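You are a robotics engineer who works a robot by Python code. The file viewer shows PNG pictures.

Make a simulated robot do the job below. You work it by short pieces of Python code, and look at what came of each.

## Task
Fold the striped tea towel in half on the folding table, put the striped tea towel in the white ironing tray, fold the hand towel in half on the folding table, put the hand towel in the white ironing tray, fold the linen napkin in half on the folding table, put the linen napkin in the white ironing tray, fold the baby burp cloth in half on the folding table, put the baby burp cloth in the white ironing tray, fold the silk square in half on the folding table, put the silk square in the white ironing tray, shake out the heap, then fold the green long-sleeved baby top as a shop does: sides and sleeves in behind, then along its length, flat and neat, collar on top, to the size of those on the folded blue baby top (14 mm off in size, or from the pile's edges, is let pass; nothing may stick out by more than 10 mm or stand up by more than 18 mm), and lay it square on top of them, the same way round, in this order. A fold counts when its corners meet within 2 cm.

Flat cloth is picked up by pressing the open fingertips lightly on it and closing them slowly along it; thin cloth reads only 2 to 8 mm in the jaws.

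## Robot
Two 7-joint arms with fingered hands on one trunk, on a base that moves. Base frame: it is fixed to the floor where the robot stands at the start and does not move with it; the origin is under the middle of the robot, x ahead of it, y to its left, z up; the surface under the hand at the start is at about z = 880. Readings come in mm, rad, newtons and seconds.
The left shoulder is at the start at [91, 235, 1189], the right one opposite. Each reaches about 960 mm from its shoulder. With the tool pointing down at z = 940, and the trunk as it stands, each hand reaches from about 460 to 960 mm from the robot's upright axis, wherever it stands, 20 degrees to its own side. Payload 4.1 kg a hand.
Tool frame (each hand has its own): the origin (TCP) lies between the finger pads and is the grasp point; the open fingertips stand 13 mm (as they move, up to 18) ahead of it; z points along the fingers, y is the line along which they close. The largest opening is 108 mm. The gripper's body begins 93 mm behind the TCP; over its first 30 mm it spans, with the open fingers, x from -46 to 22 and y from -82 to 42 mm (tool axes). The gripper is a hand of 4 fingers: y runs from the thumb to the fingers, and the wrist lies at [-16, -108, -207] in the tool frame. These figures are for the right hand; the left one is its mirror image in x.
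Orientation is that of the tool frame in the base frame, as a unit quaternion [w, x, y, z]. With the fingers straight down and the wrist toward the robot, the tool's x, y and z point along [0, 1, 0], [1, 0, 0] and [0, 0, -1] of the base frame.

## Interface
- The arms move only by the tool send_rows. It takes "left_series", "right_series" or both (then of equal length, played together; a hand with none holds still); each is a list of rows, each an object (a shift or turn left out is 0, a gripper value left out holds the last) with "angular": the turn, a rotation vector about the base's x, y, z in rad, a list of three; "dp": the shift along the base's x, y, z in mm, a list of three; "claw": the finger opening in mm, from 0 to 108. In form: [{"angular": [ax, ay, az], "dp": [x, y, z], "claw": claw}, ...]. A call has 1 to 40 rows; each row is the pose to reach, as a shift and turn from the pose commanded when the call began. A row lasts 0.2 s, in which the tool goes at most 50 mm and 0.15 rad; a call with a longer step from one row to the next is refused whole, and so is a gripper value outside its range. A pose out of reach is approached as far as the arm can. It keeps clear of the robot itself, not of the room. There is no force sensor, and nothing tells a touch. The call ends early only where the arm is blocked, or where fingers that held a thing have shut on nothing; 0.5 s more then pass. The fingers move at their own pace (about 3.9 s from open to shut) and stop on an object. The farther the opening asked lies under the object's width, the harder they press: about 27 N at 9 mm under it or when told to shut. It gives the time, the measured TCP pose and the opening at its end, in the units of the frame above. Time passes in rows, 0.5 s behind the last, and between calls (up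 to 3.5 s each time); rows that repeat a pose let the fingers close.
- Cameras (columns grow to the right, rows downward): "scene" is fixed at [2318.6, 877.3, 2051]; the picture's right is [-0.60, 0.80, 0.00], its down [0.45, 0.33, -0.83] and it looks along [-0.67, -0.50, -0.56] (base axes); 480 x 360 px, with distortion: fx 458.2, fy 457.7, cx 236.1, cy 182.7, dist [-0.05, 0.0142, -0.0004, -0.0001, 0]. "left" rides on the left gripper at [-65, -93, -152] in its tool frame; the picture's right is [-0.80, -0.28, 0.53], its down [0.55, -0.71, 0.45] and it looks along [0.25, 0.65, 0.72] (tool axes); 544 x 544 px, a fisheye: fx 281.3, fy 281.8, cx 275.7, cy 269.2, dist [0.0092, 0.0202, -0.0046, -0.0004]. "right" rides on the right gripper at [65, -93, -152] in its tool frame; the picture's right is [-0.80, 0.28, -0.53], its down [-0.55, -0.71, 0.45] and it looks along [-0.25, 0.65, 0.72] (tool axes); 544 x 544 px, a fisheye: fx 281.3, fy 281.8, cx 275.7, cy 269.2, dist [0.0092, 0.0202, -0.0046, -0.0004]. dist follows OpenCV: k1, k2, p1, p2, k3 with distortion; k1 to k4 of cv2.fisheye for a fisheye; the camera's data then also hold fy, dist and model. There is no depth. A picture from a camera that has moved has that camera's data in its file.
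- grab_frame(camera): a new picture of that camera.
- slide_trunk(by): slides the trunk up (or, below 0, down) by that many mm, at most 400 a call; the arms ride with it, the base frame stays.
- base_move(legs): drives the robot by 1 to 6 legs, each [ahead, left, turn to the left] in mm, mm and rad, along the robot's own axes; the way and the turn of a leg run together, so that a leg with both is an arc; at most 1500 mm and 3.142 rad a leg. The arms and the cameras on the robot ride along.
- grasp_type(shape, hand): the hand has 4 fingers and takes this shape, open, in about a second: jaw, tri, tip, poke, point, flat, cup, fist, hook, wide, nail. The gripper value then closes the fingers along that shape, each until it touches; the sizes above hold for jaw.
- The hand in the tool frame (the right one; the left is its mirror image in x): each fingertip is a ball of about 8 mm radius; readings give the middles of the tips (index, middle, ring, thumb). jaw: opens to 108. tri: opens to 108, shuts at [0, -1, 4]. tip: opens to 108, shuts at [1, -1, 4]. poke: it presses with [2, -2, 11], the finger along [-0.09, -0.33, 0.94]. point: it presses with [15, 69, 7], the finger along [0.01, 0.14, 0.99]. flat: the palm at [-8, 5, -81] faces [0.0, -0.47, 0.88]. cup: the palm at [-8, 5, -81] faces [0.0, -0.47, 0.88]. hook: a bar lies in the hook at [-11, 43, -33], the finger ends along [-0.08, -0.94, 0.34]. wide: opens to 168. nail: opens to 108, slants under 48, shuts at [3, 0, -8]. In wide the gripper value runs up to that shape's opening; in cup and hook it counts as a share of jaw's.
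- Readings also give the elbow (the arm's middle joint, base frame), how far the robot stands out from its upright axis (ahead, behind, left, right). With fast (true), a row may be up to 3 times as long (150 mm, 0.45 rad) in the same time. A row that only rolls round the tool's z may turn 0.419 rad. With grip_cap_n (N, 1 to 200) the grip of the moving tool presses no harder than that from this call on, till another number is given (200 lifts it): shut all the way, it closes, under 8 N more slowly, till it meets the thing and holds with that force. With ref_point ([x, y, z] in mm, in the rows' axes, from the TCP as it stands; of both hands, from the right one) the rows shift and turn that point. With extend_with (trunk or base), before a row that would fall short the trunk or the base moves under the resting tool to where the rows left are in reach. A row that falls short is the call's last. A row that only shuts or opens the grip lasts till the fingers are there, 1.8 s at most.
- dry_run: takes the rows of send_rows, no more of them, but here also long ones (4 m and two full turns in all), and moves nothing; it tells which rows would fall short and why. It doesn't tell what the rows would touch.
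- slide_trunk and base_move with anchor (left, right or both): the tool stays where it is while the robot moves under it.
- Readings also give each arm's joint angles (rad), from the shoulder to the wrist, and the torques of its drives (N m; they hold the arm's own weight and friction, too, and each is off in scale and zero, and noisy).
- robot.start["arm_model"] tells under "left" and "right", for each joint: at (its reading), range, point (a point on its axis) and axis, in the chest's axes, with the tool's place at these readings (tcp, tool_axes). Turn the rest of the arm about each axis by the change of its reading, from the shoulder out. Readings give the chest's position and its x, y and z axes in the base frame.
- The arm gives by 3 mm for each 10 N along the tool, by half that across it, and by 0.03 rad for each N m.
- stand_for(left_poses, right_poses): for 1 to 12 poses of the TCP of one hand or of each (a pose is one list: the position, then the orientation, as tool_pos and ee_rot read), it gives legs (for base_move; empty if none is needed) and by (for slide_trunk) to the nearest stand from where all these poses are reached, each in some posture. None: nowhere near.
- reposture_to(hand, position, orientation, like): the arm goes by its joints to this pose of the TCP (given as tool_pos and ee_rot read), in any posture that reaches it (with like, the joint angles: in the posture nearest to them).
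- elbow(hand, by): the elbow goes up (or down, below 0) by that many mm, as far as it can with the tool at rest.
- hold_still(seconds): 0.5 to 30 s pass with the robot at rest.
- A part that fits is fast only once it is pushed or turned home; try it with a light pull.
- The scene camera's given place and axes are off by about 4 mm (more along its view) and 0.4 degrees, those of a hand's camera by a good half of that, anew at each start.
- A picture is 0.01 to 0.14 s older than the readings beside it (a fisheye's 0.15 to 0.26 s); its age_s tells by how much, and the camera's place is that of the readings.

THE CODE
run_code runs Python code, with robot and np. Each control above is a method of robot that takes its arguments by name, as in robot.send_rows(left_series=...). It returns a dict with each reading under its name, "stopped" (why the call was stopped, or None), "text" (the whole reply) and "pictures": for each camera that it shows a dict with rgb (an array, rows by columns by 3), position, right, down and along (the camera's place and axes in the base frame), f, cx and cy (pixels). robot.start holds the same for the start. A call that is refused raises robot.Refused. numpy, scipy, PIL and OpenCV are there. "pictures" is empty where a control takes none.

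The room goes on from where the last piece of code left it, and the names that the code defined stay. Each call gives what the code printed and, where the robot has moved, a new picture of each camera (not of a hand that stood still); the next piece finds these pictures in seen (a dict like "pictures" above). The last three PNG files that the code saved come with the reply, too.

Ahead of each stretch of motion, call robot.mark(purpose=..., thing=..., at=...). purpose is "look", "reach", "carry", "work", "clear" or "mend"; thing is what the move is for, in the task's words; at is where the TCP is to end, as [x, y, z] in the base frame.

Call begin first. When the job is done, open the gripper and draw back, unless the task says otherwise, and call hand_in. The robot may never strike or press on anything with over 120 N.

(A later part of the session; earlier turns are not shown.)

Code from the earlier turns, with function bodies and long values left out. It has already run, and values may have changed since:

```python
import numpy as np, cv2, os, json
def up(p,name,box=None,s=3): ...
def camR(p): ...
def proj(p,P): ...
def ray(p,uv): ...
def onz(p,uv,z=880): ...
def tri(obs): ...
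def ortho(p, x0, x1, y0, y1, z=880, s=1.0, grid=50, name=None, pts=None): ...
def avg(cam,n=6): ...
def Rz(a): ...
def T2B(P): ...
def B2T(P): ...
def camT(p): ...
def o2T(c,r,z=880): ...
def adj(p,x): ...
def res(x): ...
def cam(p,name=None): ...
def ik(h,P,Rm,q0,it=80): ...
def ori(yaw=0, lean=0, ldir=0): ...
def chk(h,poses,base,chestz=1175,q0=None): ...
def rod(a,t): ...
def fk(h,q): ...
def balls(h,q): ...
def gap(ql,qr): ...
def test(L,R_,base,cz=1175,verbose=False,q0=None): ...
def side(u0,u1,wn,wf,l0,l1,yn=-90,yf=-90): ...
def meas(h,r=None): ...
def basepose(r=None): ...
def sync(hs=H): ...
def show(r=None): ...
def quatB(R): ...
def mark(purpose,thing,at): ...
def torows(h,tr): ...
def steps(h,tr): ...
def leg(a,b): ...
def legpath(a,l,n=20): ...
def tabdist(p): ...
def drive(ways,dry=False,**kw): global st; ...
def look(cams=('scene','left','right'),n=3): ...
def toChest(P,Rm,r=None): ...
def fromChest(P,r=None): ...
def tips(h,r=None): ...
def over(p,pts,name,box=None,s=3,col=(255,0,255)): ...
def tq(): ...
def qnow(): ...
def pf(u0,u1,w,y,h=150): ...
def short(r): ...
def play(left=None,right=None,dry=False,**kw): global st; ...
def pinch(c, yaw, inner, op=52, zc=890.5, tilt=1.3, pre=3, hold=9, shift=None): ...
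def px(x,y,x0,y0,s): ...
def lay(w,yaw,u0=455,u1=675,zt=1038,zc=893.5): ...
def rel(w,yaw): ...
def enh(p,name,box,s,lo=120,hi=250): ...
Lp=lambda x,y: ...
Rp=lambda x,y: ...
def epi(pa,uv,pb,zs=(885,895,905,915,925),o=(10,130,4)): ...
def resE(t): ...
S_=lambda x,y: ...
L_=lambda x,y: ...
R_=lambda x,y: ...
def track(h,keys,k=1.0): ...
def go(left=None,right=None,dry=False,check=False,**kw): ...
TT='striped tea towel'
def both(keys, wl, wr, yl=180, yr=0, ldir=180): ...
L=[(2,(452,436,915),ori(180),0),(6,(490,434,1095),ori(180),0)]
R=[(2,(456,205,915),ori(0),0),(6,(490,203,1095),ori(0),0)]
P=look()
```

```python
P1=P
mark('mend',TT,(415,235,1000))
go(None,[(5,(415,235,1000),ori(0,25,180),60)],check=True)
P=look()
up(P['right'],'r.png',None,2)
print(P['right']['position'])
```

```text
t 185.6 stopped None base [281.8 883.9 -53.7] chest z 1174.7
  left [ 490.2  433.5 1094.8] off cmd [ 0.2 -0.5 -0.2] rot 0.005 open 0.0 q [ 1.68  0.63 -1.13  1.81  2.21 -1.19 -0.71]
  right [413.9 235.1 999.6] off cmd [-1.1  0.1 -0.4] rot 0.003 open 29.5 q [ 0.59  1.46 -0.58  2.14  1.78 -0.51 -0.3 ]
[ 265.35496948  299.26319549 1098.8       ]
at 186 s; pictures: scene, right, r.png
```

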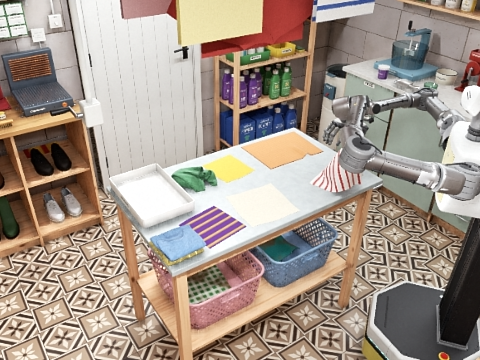

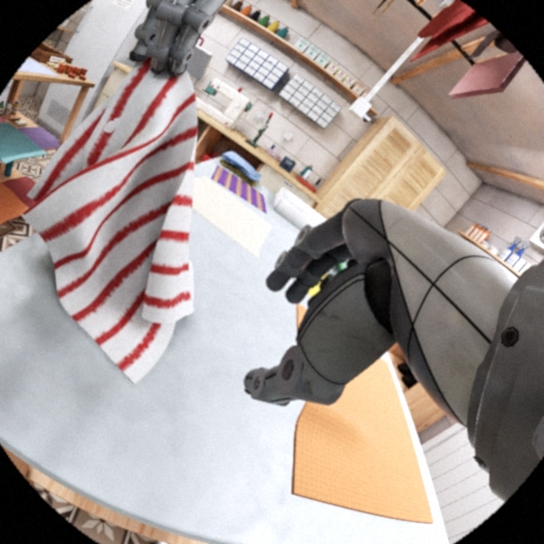

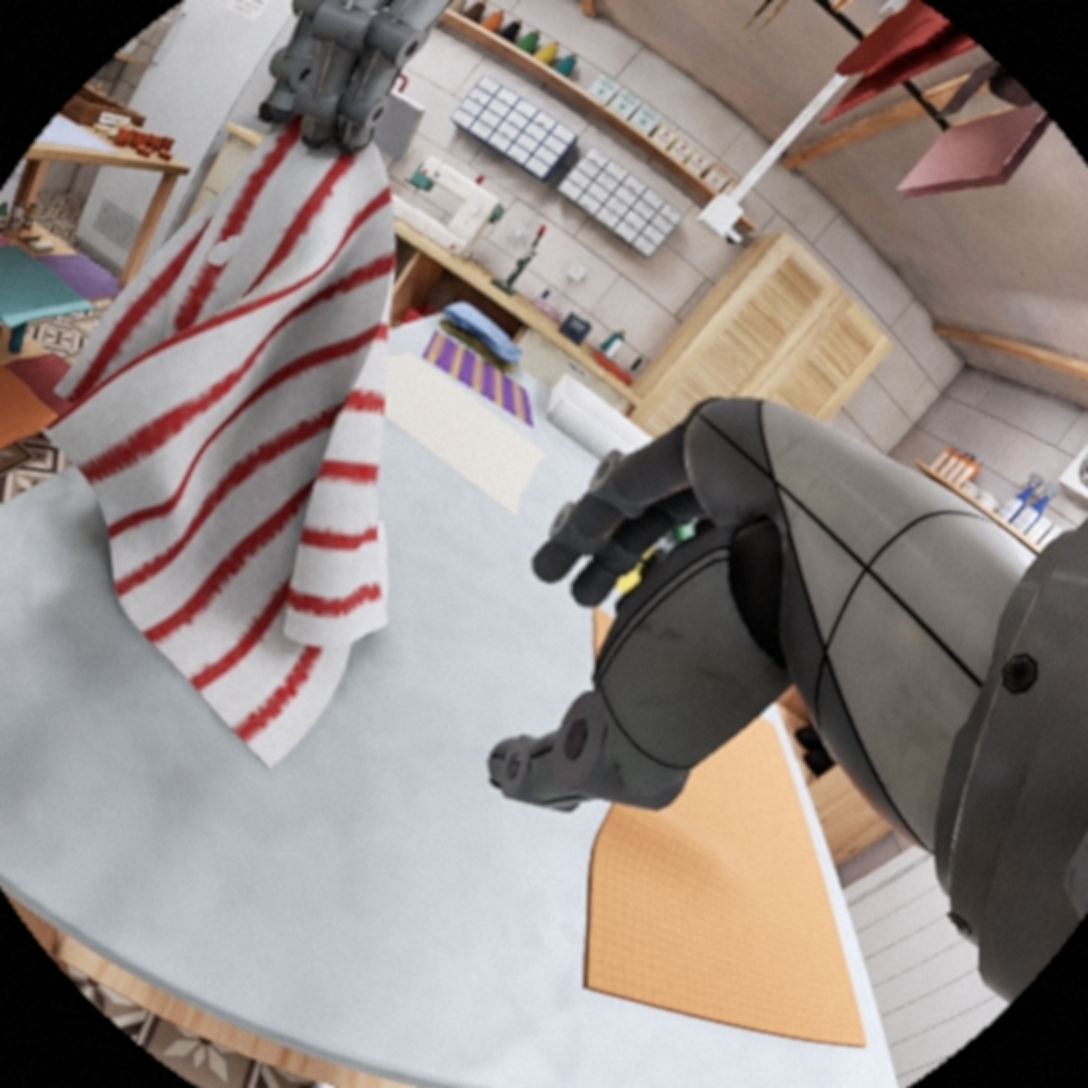

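```python
P2=look(('right','scene','left'),6)
enh(P2['right'],'b.png',(100,230,220,390),7,60,250); enh(P1['right'],'a.png',(70,240,190,400),7,60,250); enh(P2['scene'],'s.png',(300,150,360,200),16,60,255)
```

```text
at 186 s; pictures: b.png, a.png, s.png
```

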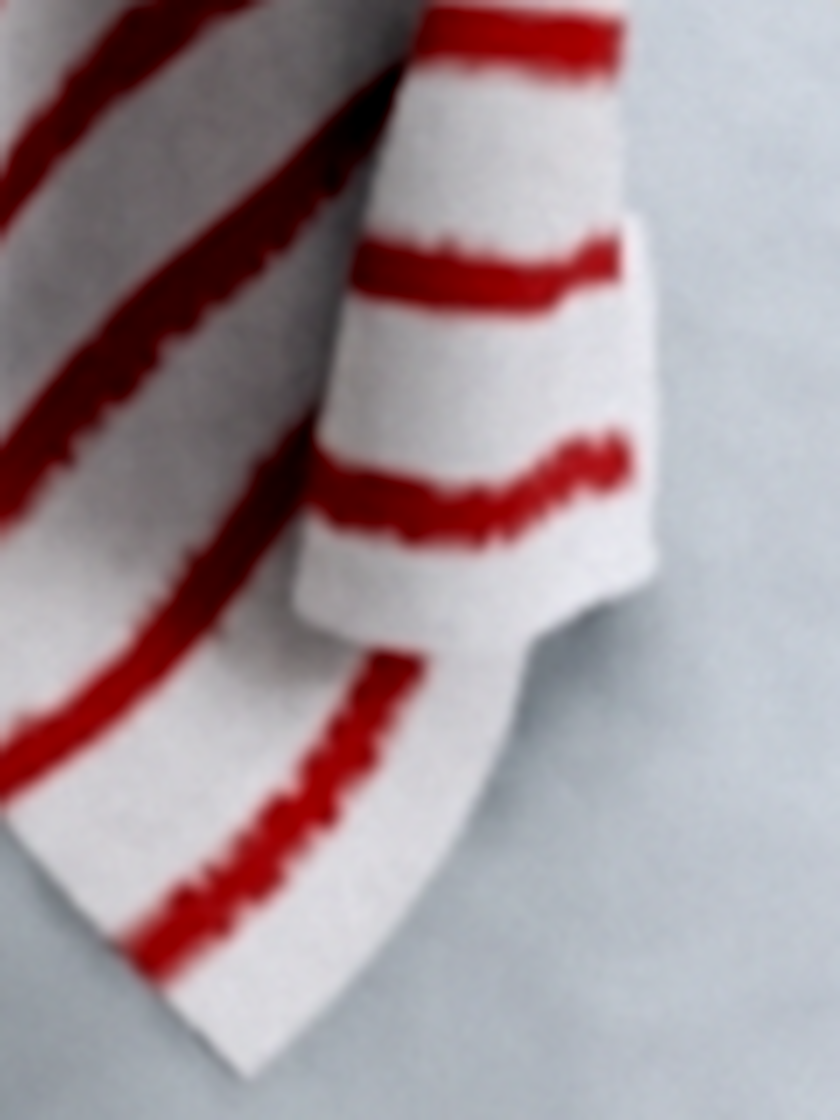

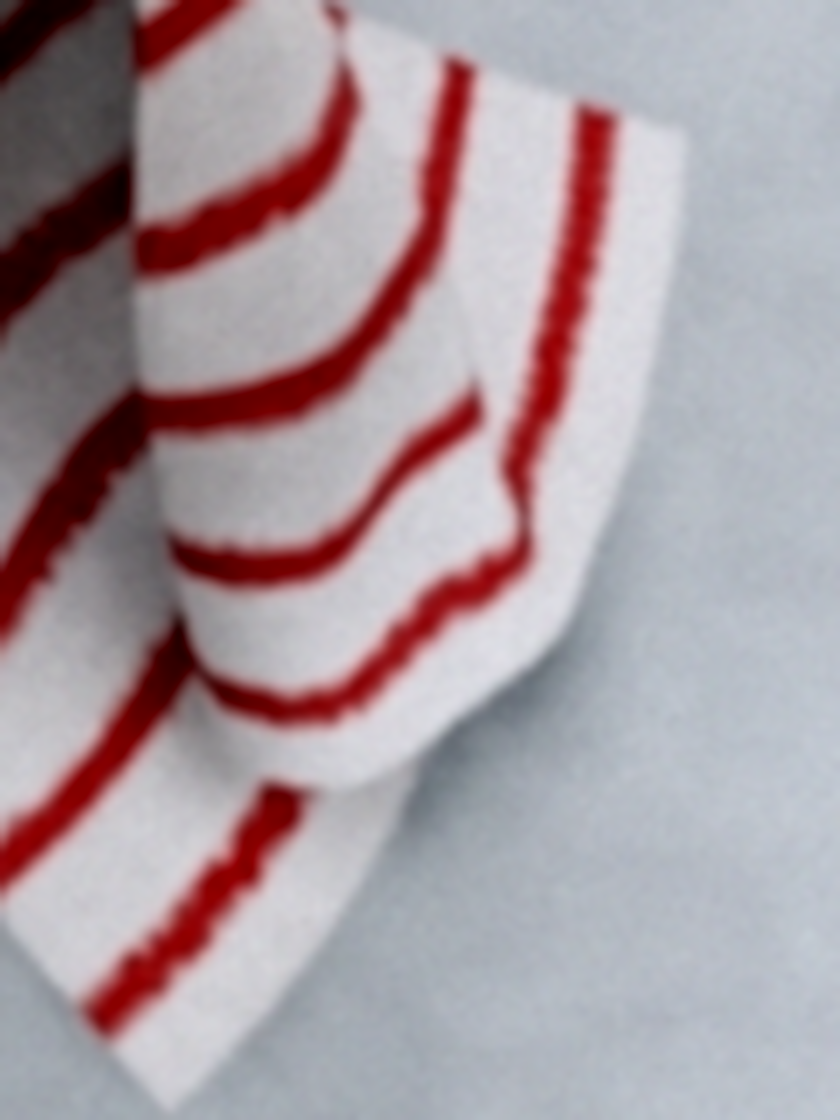

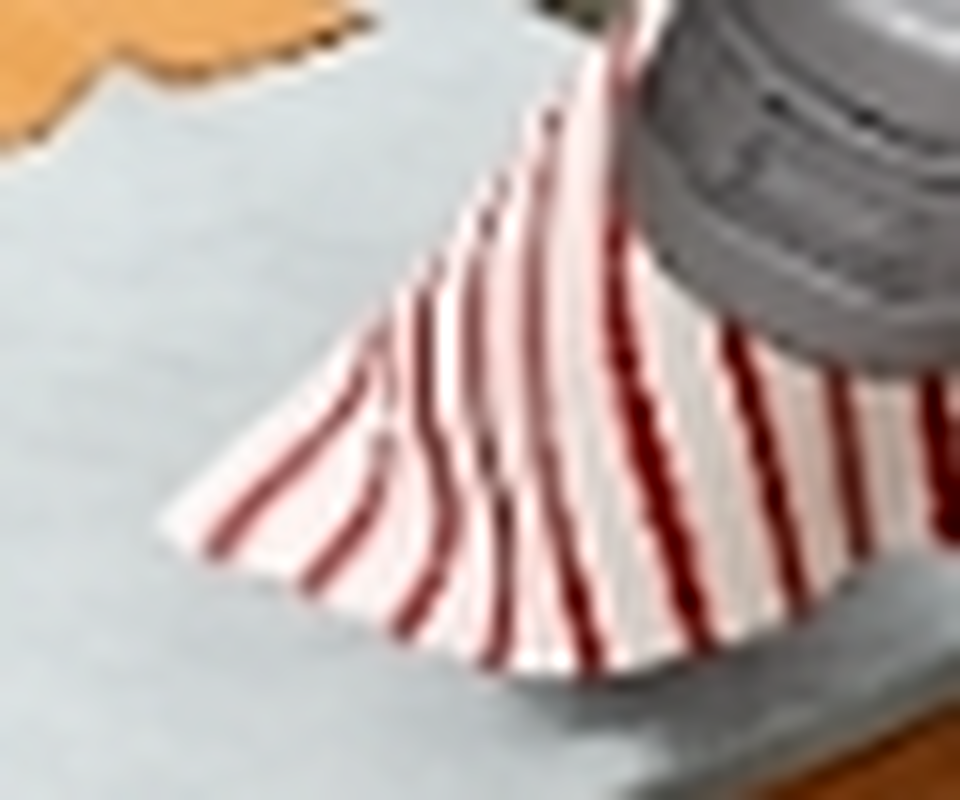

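```python
A=P1['right']; B=P2['right']
def ab(a,b): 
    X,e=tri([(A,px(*a,70,240,7)),(B,px(*b,100,230,7))]); return X,e
for n,a,b in [('far corner',(688,130),(637,212)),('K1',(565,635),(657,570)),('K2',(455,722),(590,607)),('K3',(385,775),(530,640)),('K4',(320,792),(450,652)),('K5',(215,745),(300,610)),('near corner',(170,1112),(250,1080)),('s9a',(528,560),(633,475)),('s9b',(440,595),(575,458)),('s9c',(340,703),(500,518)),('s9d',(280,708),(420,518)),('s8a',(330,560),(555,292)),('s8b',(405,460),(590,262)),('s7',(330,380),(615,50))]:
    X,e=ab(a,b); print(n,X.round(),e)
```

```text
far corner [624. 306. 883.] [1.0, 1.0]
K1 [509. 271. 898.] [1.0, 1.0]
K2 [482. 280. 908.] [0.6, 0.6]
K3 [467. 285. 910.] [0.7, 0.7]
K4 [459. 293. 908.] [1.0, 1.0]
K5 [457. 313. 901.] [1.3, 1.3]
near corner [401. 290. 883.] [0.4, 0.4]
s9a [514. 283. 908.] [0.5, 0.5]
s9b [497. 292. 918.] [0.7, 0.7]
s9c [471. 297. 923.] [1.1, 1.1]
s9d [465. 306. 920.] [1.6, 1.6]
s8a [482. 307. 951.] [0.8, 0.8]
s8b [505. 306. 943.] [0.2, 0.2]
s7 [496. 318. 978.] [0.8, 0.8]
at 186 s; pictures: none, as the robot has not moved
```

```python
mark('mend',TT,(362,280,893))
R=[(4,(425,312,925),ori(0,8,180),20),(2,(428,318,898),None,20),(2,(428,318,892.5),None,20),(1,None,None,20),(7,(362,278,892.5),None,20),(2,(360,276,915),None,20)]
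L=[(9,None,None,0),(7,(510,425,1030),None,0),(2,None,None,0)]
go(L,R,check=True); tq()
P=look()
ortho(P['right'],280,750,130,520,882,2,name='o.png'); up(P['right'],'r.png',None,1.8)
```

```text
t 190.4 stopped None base [281.8 883.9 -53.7] chest z 1175.4
  left [ 510.3  424.9 1030.4] off cmd [ 0.3 -0.1  0.4] rot 0.005 open 0.0 q [ 1.59  0.62 -1.2   1.8   2.13 -1.15 -0.78]
  right [358.8 276.9 915.7] off cmd [-1.2  0.9  0.7] rot 0.004 open 20.7 q [ 0.57  1.52 -0.77  2.27  1.46 -0.61 -0.06]
torques [17.0, 4.1, 14.18, -3.41, -0.24, 0.3, -0.07] [9.07, 11.65, 10.68, 1.02, -0.83, 0.58, 0.08]
tips [[-7.8, 1.4, 4.0], [13.4, 1.0, 2.2], [27.5, -2.8, -0.9], [0.1, -14.8, 4.6]] [[9.1, 17.8, 4.1], [-9.8, 17.5, 4.2], [-27.2, 18.1, 0.3], [-1.5, -20.7, 3.0]]
at 190 s; pictures: scene, right, left, o.png, r.png
```

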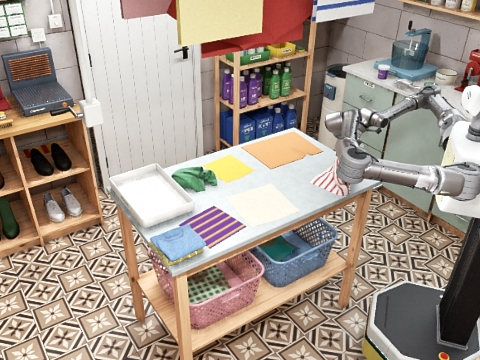

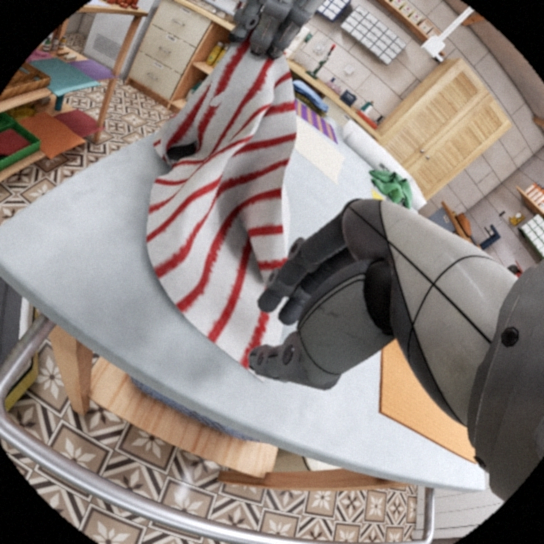

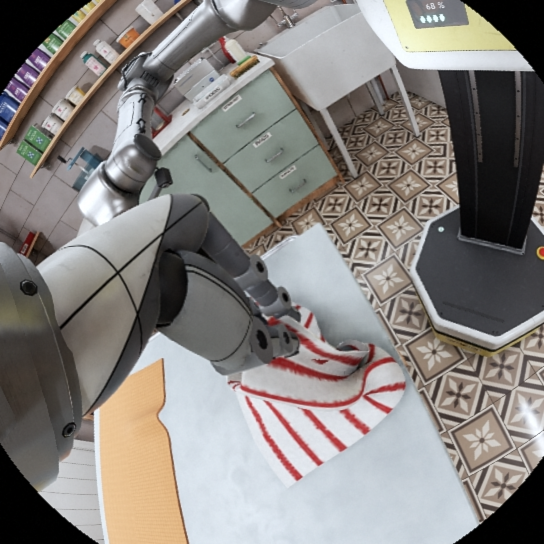

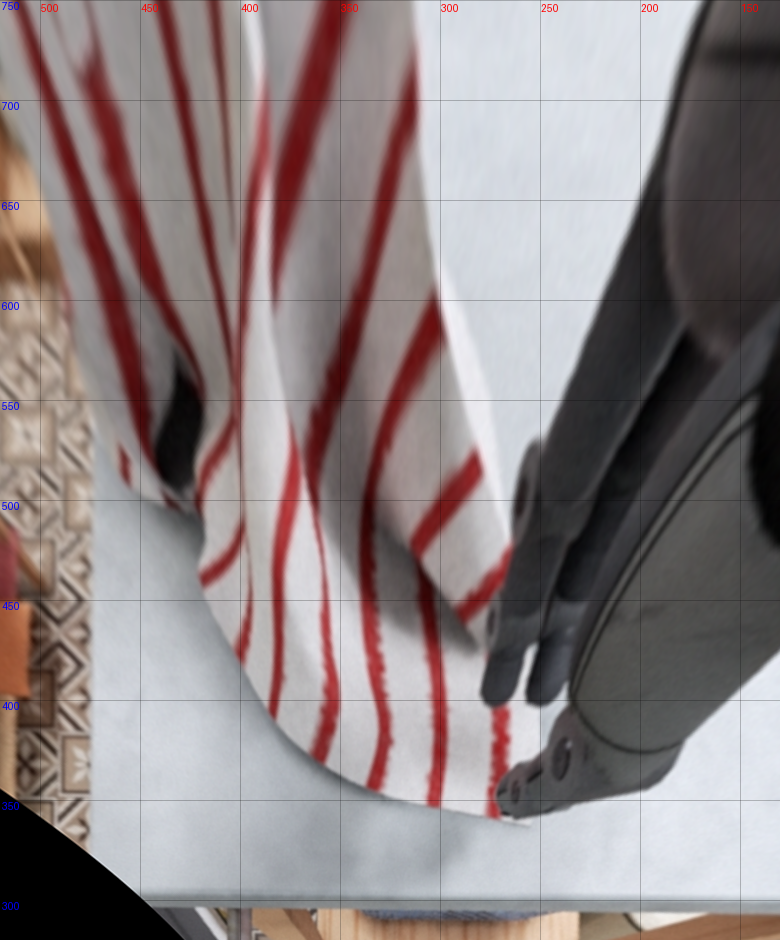

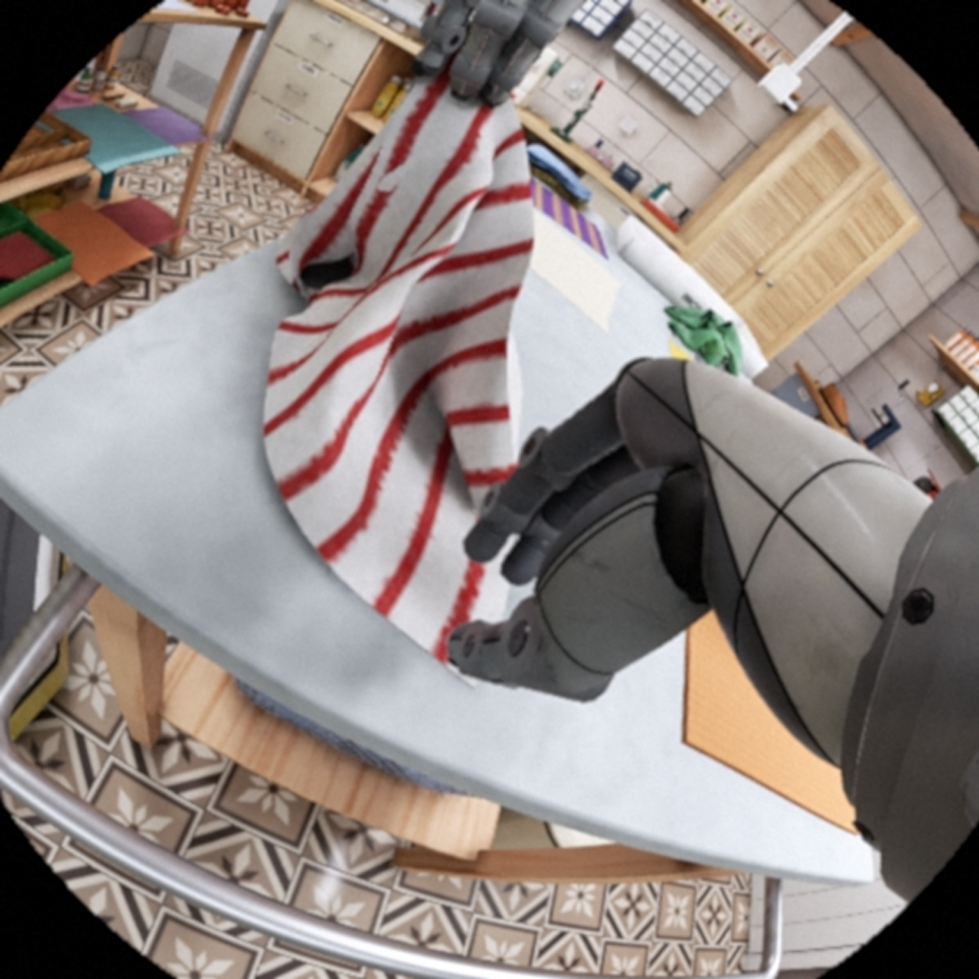

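```python
P3=P
ortho(P['left'],280,750,130,520,882,2,name='l.png'); ortho(P['scene'],280,750,130,520,882,2,name='s.png')
# rail: ray planes from two right-camera views
for z in (800,820,840):
    print(z,onz(P['right'],np.array([(100,490),(200,525),(300,540),(430,500),(30,345)],float),z).round())
```

```text
800 [[ 219.  320.  800.]
 [ 221.  234.  800.]
 [ 225.  126.  800.]
 [ 291. -138.  800.]
 [ 290.  427.  800.]]
820 [[ 221.  322.  820.]
 [ 223.  243.  820.]
 [ 226.  143.  820.]
 [ 287. -100.  820.]
 [ 287.  420.  820.]]
840 [[223. 324. 840.]
 [225. 251. 840.]
 [228. 160. 840.]
 [284. -63. 840.]
 [283. 413. 840.]]
at 190 s; pictures: l.png, s.png
```

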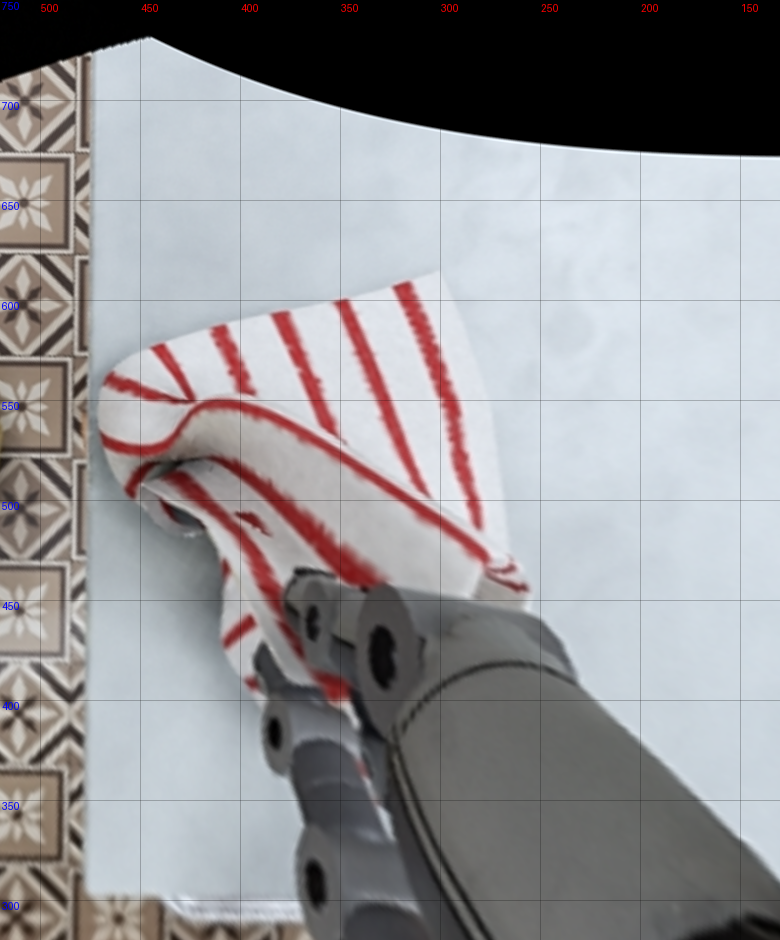

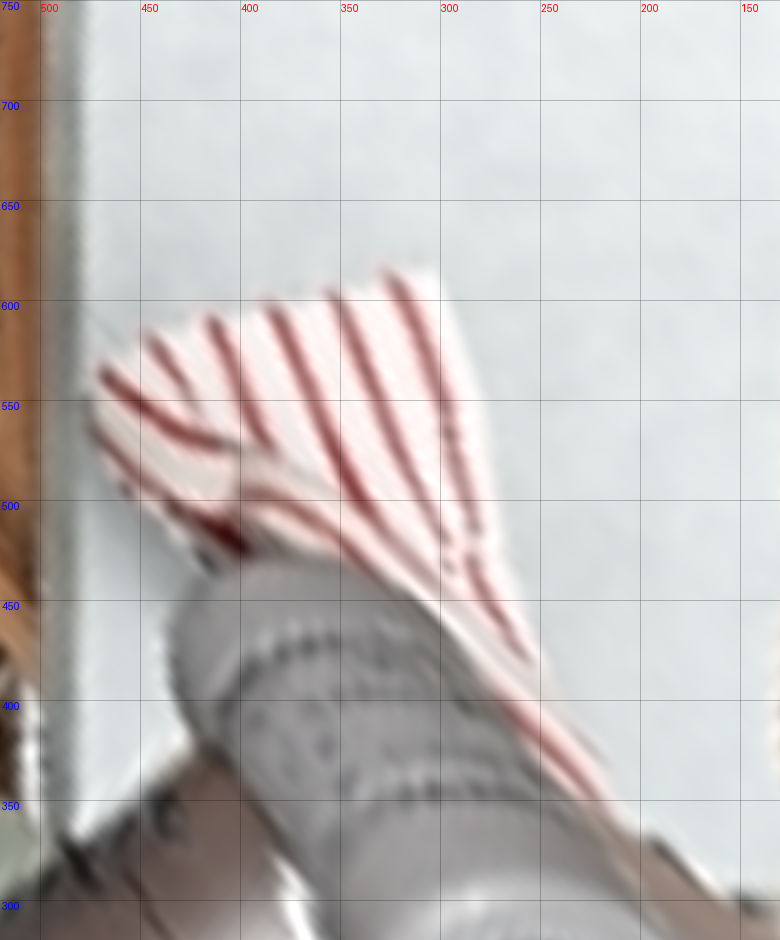

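```python
mark('mend',TT,(668,252,893))
R=[(3,(420,215,955),ori(10,5,180),20),(4,(560,245,950),ori(45,2,225),20),(2,(582,314,912),None,20),(2,(582,316,892),None,20),(1,None,None,20),(7,(668,256,892),None,20),(3,(640,235,960),ori(30),60)]
L=[(12,None,None,0),(7,(522,420,1012),None,0),(3,None,None,0)]
go(L,R,check=True); tq()
P=look()
ortho(P['right'],280,750,130,520,882,2,name='o.png'); ortho(P['left'],280,750,130,520,882,2,name='l.png'); ortho(P['scene'],280,750,130,520,882,2,name='s.png')
```

```text
t 195.7 stopped None base [281.8 884.  -53.7] chest z 1175.5
  left [ 522.7  419.8 1011.7] off cmd [ 0.7 -0.2 -0.3] rot 0.005 open 0.0 q [ 1.57  0.62 -1.22  1.78  2.12 -1.14 -0.82]
  right [639.1 234.8 960.2] off cmd [-0.9 -0.2  0.2] rot 0.005 open 53.0 q [ 1.26  0.72 -0.94  1.36  1.76 -1.23 -0.67]
torques [17.31, 4.55, 14.33, -2.99, -0.19, 0.35, 0.01] [19.54, 7.2, 12.24, 2.3, -0.24, 0.26, 0.05]
tips [[-7.8, 1.4, 4.0], [13.4, 1.0, 2.2], [27.5, -2.8, -0.9], [0.1, -14.8, 4.6]] [[9.5, 36.2, 3.5], [-10.4, 36.1, 3.9], [-27.1, 36.7, 0.0], [-3.1, -35.7, 2.9]]
at 196 s; pictures: scene, right, left, o.png, l.png, s.png
```

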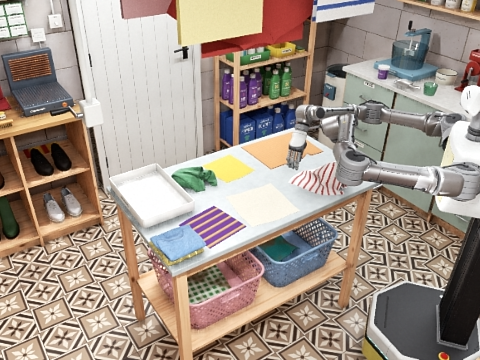

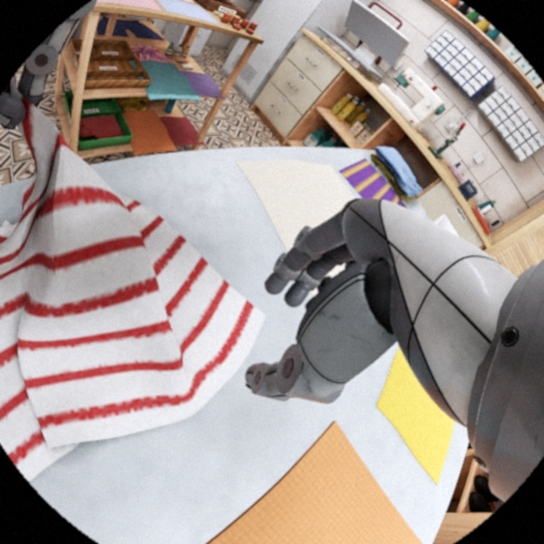

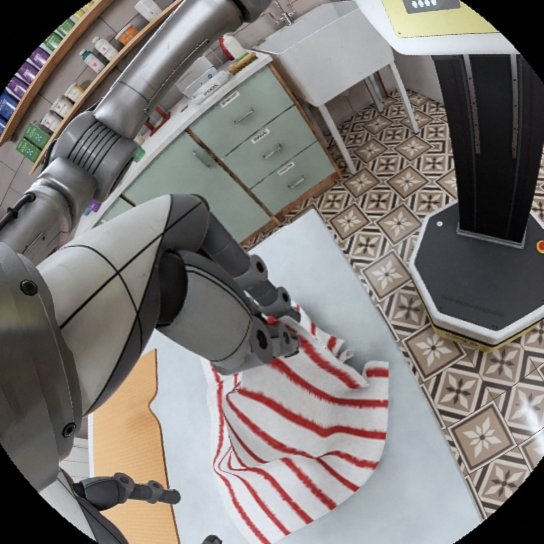

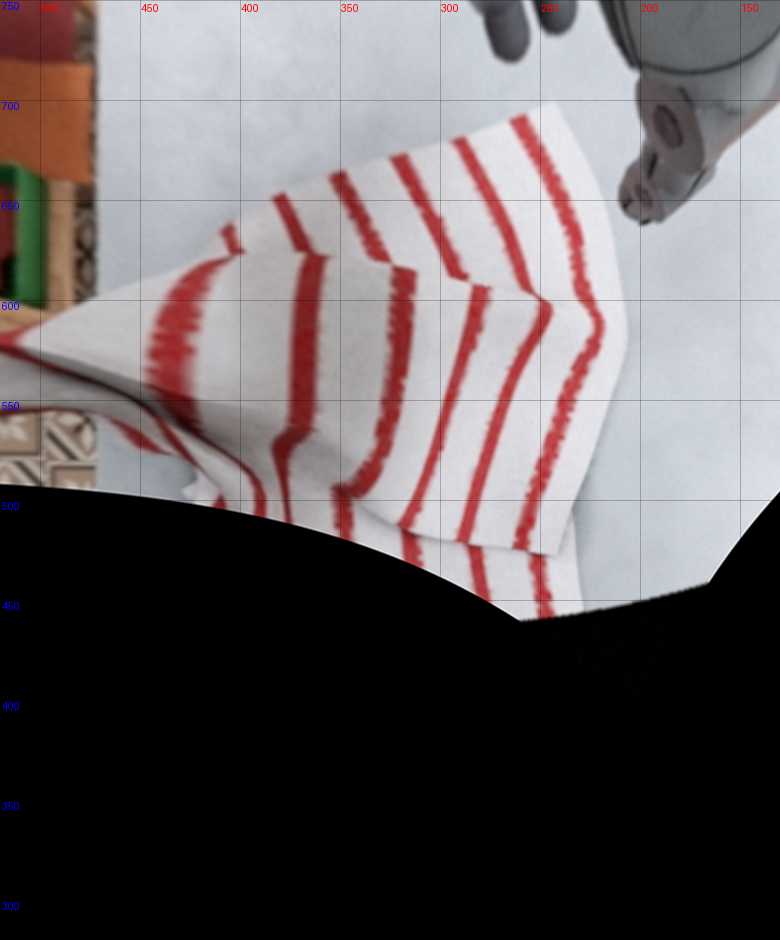

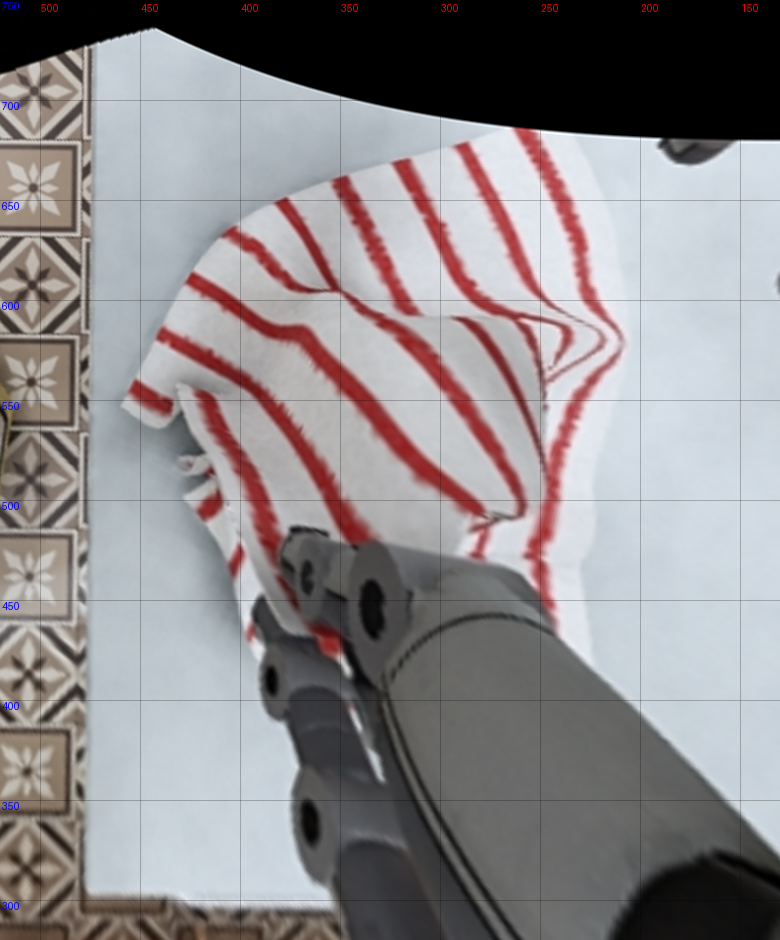

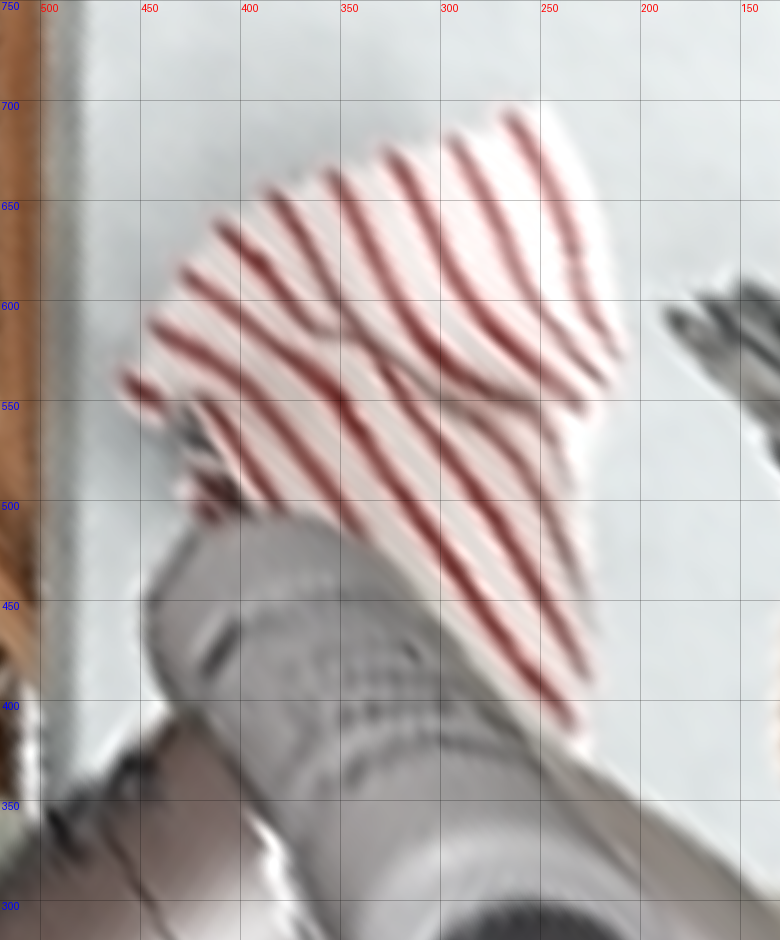

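```python
mark('mend',TT,(715,252,893))
R=[(3,(668,258,910),ori(40,2,220),24),(2,(668,258,892),None,24),(1,None,None,24),(5,(713,252,892),None,24),(2,(700,245,930),None,60),(5,(545,225,1000),ori(0),84)]
L=[(6,None,None,0),(5,(536,410,1005),None,0),(7,None,None,0)]
go(L,R,check=True); tq()
P=look()
ortho(P['right'],280,780,130,520,882,2,name='o.png'); ortho(P['left'],280,780,130,520,882,2,name='l.png'); ortho(P['scene'],280,780,130,520,882,2,name='s.png')
print(P['right']['position'],P['left']['position'])
```

```text
t 199.9 stopped None base [281.8 884.  -53.7] chest z 1175.8
  left [ 536.3  410.1 1004.7] off cmd [ 0.3  0.1 -0.3] rot 0.005 open 0.0 q [ 1.55  0.62 -1.22  1.73  2.12 -1.17 -0.87]
  right [544.  225.  999.7] off cmd [-1.   0.  -0.3] rot 0.003 open 76.8 q [ 1.16  1.06 -0.96  1.85  1.48 -1.05  0.07]
torques [17.33, 5.31, 14.28, -3.04, -0.2, 0.31, -0.07] [16.32, 7.1, 12.03, 0.15, -0.92, 0.46, 0.05]
tips [[-7.8, 1.4, 4.0], [13.4, 1.0, 2.2], [27.5, -2.8, -0.9], [0.1, -14.8, 4.6]] [[7.9, 45.8, 3.8], [-10.5, 46.5, 3.4], [-27.4, 46.6, 1.7], [-5.9, -46.6, 3.1]]
[ 451.15068982  288.8805031  1151.4       ] [ 630.14613379  474.67792245 1155.8       ]
at 200 s; pictures: scene, right, left, o.png, l.png, s.png
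```

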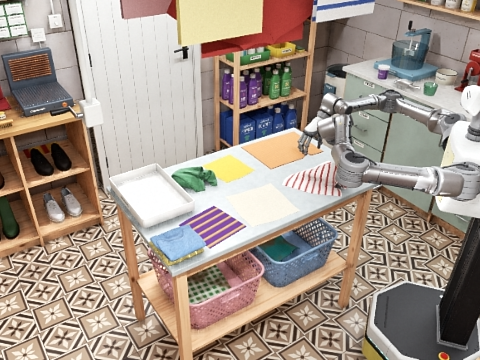

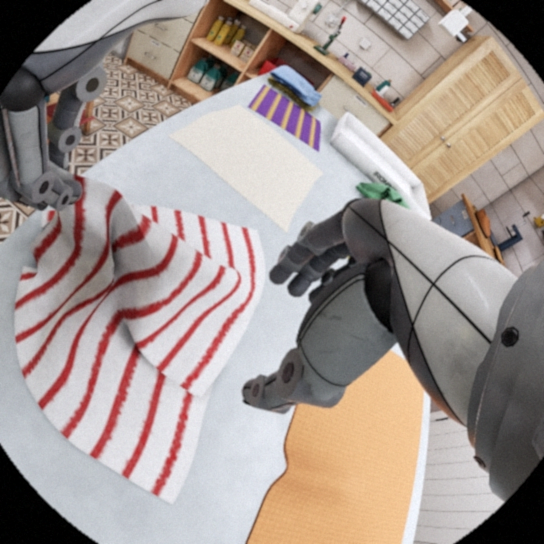

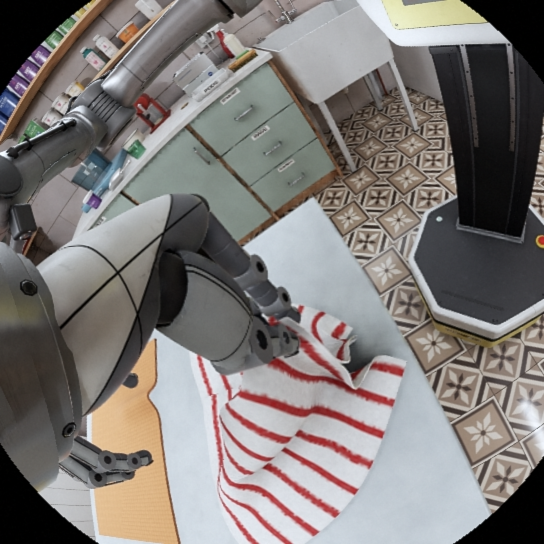

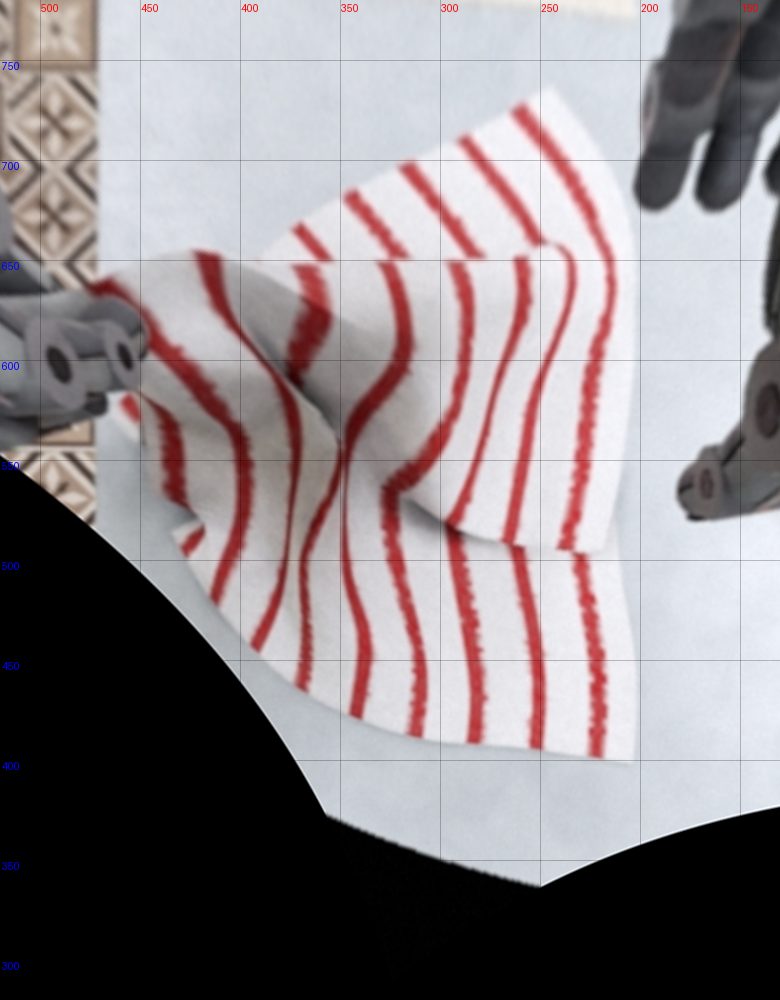

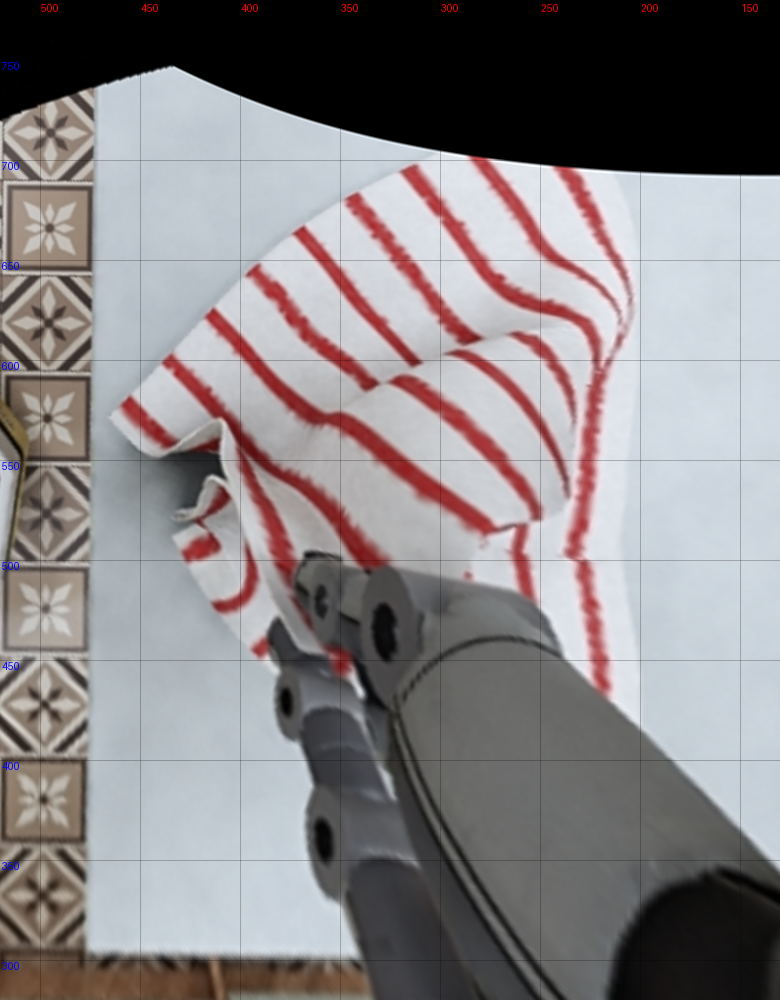

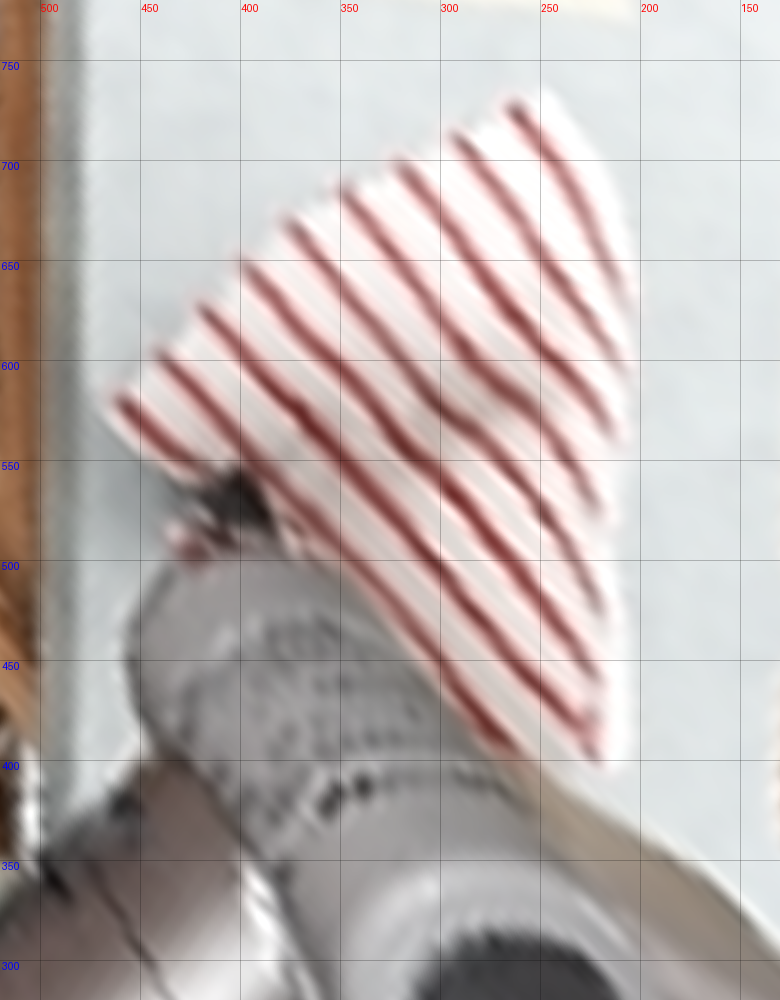

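```python
mark('mend',TT,(500,238,893))
RR=ori(0,0,180)
R=[(5,(513,238,925),RR,40),(3,(513,238,900),None,40),(2,(513,238,892),None,40),(1,None,None,40),(1,(512,238,892),None,98),(10,(498,237,892),None,98),(1,None,None,98)]
go(None,R,check=True); tq()
P=look()
ortho(P['right'],330,780,130,480,882,2.2,name='o.png',pts=tips('right')); ortho(P['left'],330,780,130,480,882,2.2,name='l.png',pts=tips('right'))
print(tips('right').round(1))
```

```text
t 205.1 stopped None base [281.8 883.9 -53.7] chest z 1175.6
  left [ 536.2  410.  1004.7] off cmd [ 0.2  0.  -0.3] rot 0.005 open 0.0 q [ 1.55  0.62 -1.22  1.73  2.12 -1.17 -0.87]
  right [497.4 237.3 893.6] off cmd [-0.6  0.3  1.6] rot 0.008 open 89.0 q [ 0.96  1.11 -1.02  1.94  1.34 -0.88  0.06]
torques [17.56, 5.02, 14.39, -2.34, -0.17, 0.33, -0.04] [13.43, 8.68, 11.4, 2.01, -0.76, 0.27, 0.0]
tips [[-7.8, 1.4, 4.0], [13.4, 1.0, 2.2], [27.5, -2.8, -0.9], [0.1, -14.8, 4.6]] [[8.6, 51.2, 5.2], [-10.1, 57.1, 4.4], [-27.1, 48.8, 0.1], [-6.0, -48.3, 2.7]]
[[548.6 246.1 888.8]
 [554.6 227.4 889.6]
 [546.3 210.4 893.8]
 [449.2 231.1 890.6]]
at 205 s; pictures: scene, right, o.png, l.png
```

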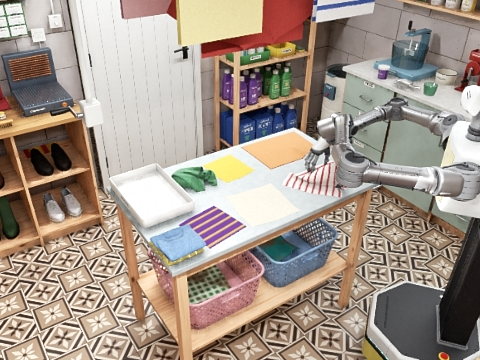

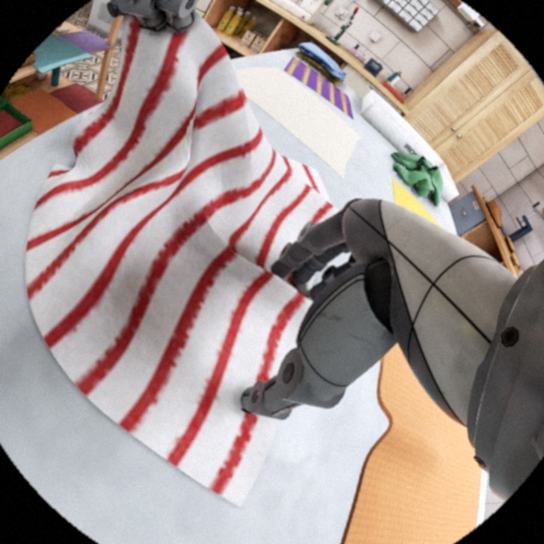

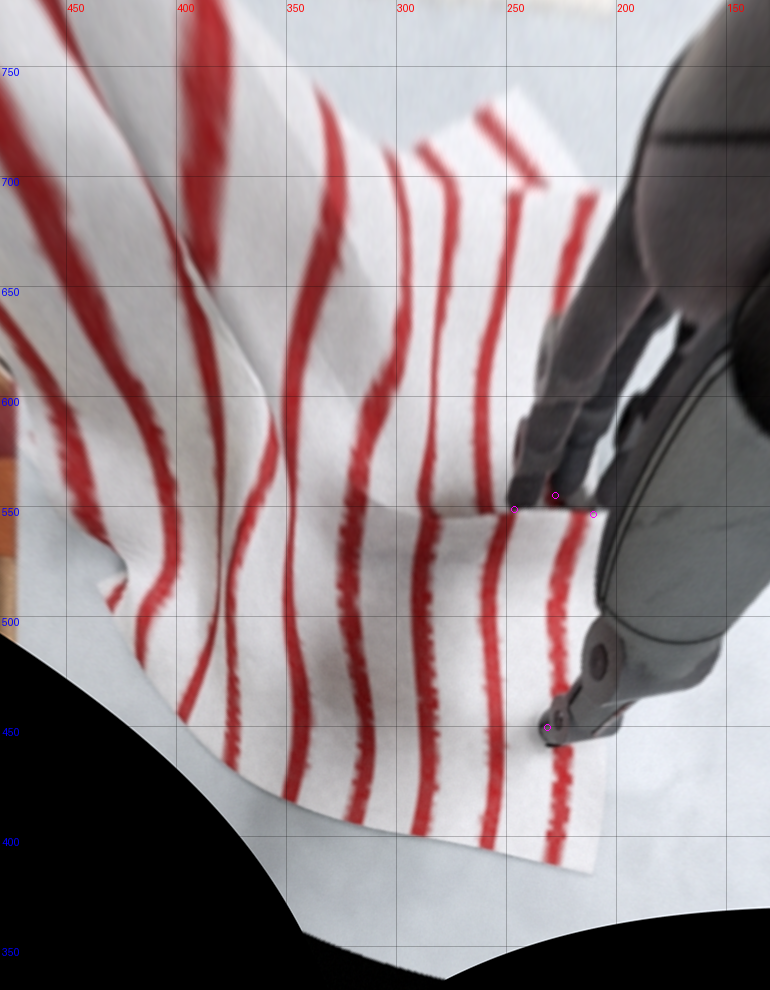

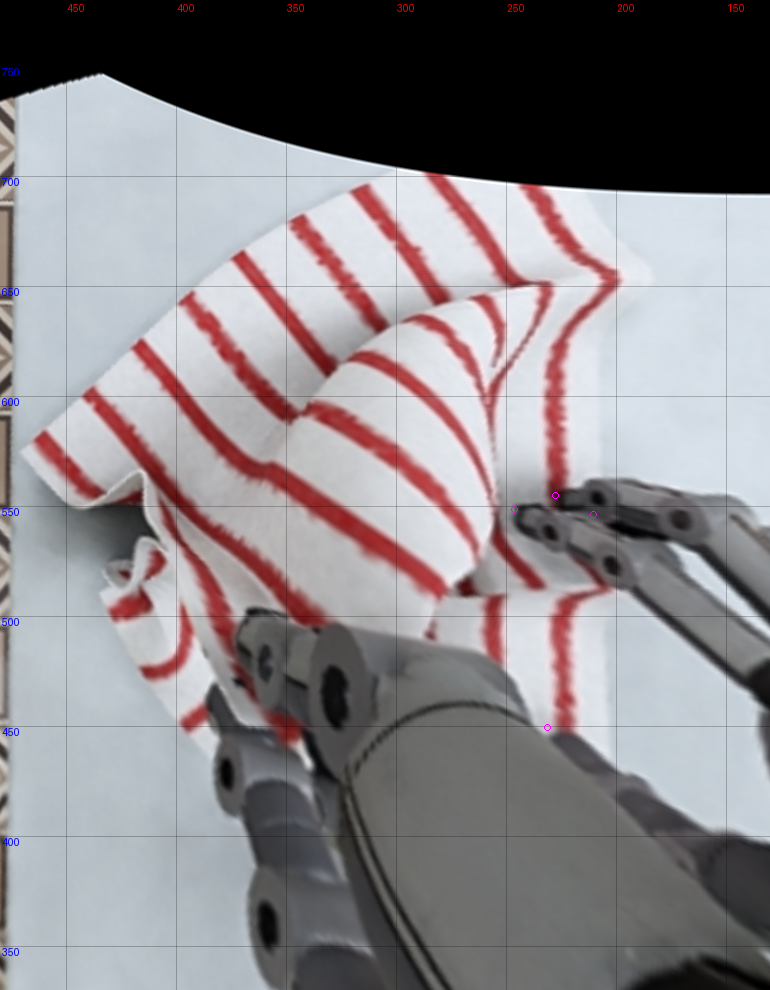

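```python
mark('mend',TT,(455,236,894))
R=[(2,(497,237,894),ori(0,4.5,180),90),(5,(455,236,894),None,90),(2,(470,234,925),ori(0,2,180),84),(3,(525,230,985),ori(0),76)]
L=[(2,None,None,0),(5,(527,405,1000),None,0),(5,None,None,0)]
go(L,R,check=True); tq()
P=look()
ortho(P['right'],280,780,130,480,882,2.2,name='o.png',pts=tips('right')); ortho(P['left'],280,780,130,480,882,2.2,name='l.png',pts=tips('right'))
print(P['right']['position'],P['left']['position'])
```

```text
t 208.0 stopped None base [281.8 884.  -53.7] chest z 1175.6
  left [ 527.1  404.8 1000. ] off cmd [ 0.1 -0.2  0. ] rot 0.005 open 0.0 q [ 1.55  0.59 -1.22  1.72  2.11 -1.16 -0.86]
  right [523.8 230.6 985.6] off cmd [-1.2  0.6  0.6] rot 0.007 open 75.5 q [ 1.11  1.1  -0.95  1.91  1.47 -1.03  0.08]
torques [17.7, 4.83, 14.4, -2.25, -0.12, 0.41, -0.02] [14.77, 7.48, 12.44, 0.82, -1.03, 0.6, 0.09]
tips [[-7.8, 1.4, 4.0], [13.4, 1.0, 2.2], [27.5, -2.8, -0.9], [0.1, -14.8, 4.6]] [[8.3, 46.2, 4.0], [-10.2, 45.9, 3.7], [-27.1, 46.8, 0.1], [-5.6, -45.1, 3.1]]
[ 429.83041776  294.61164602 1137.3       ] [ 620.19053057  469.76508575 1151.4       ]
at 208 s; pictures: scene, right, left, o.png, l.png
```

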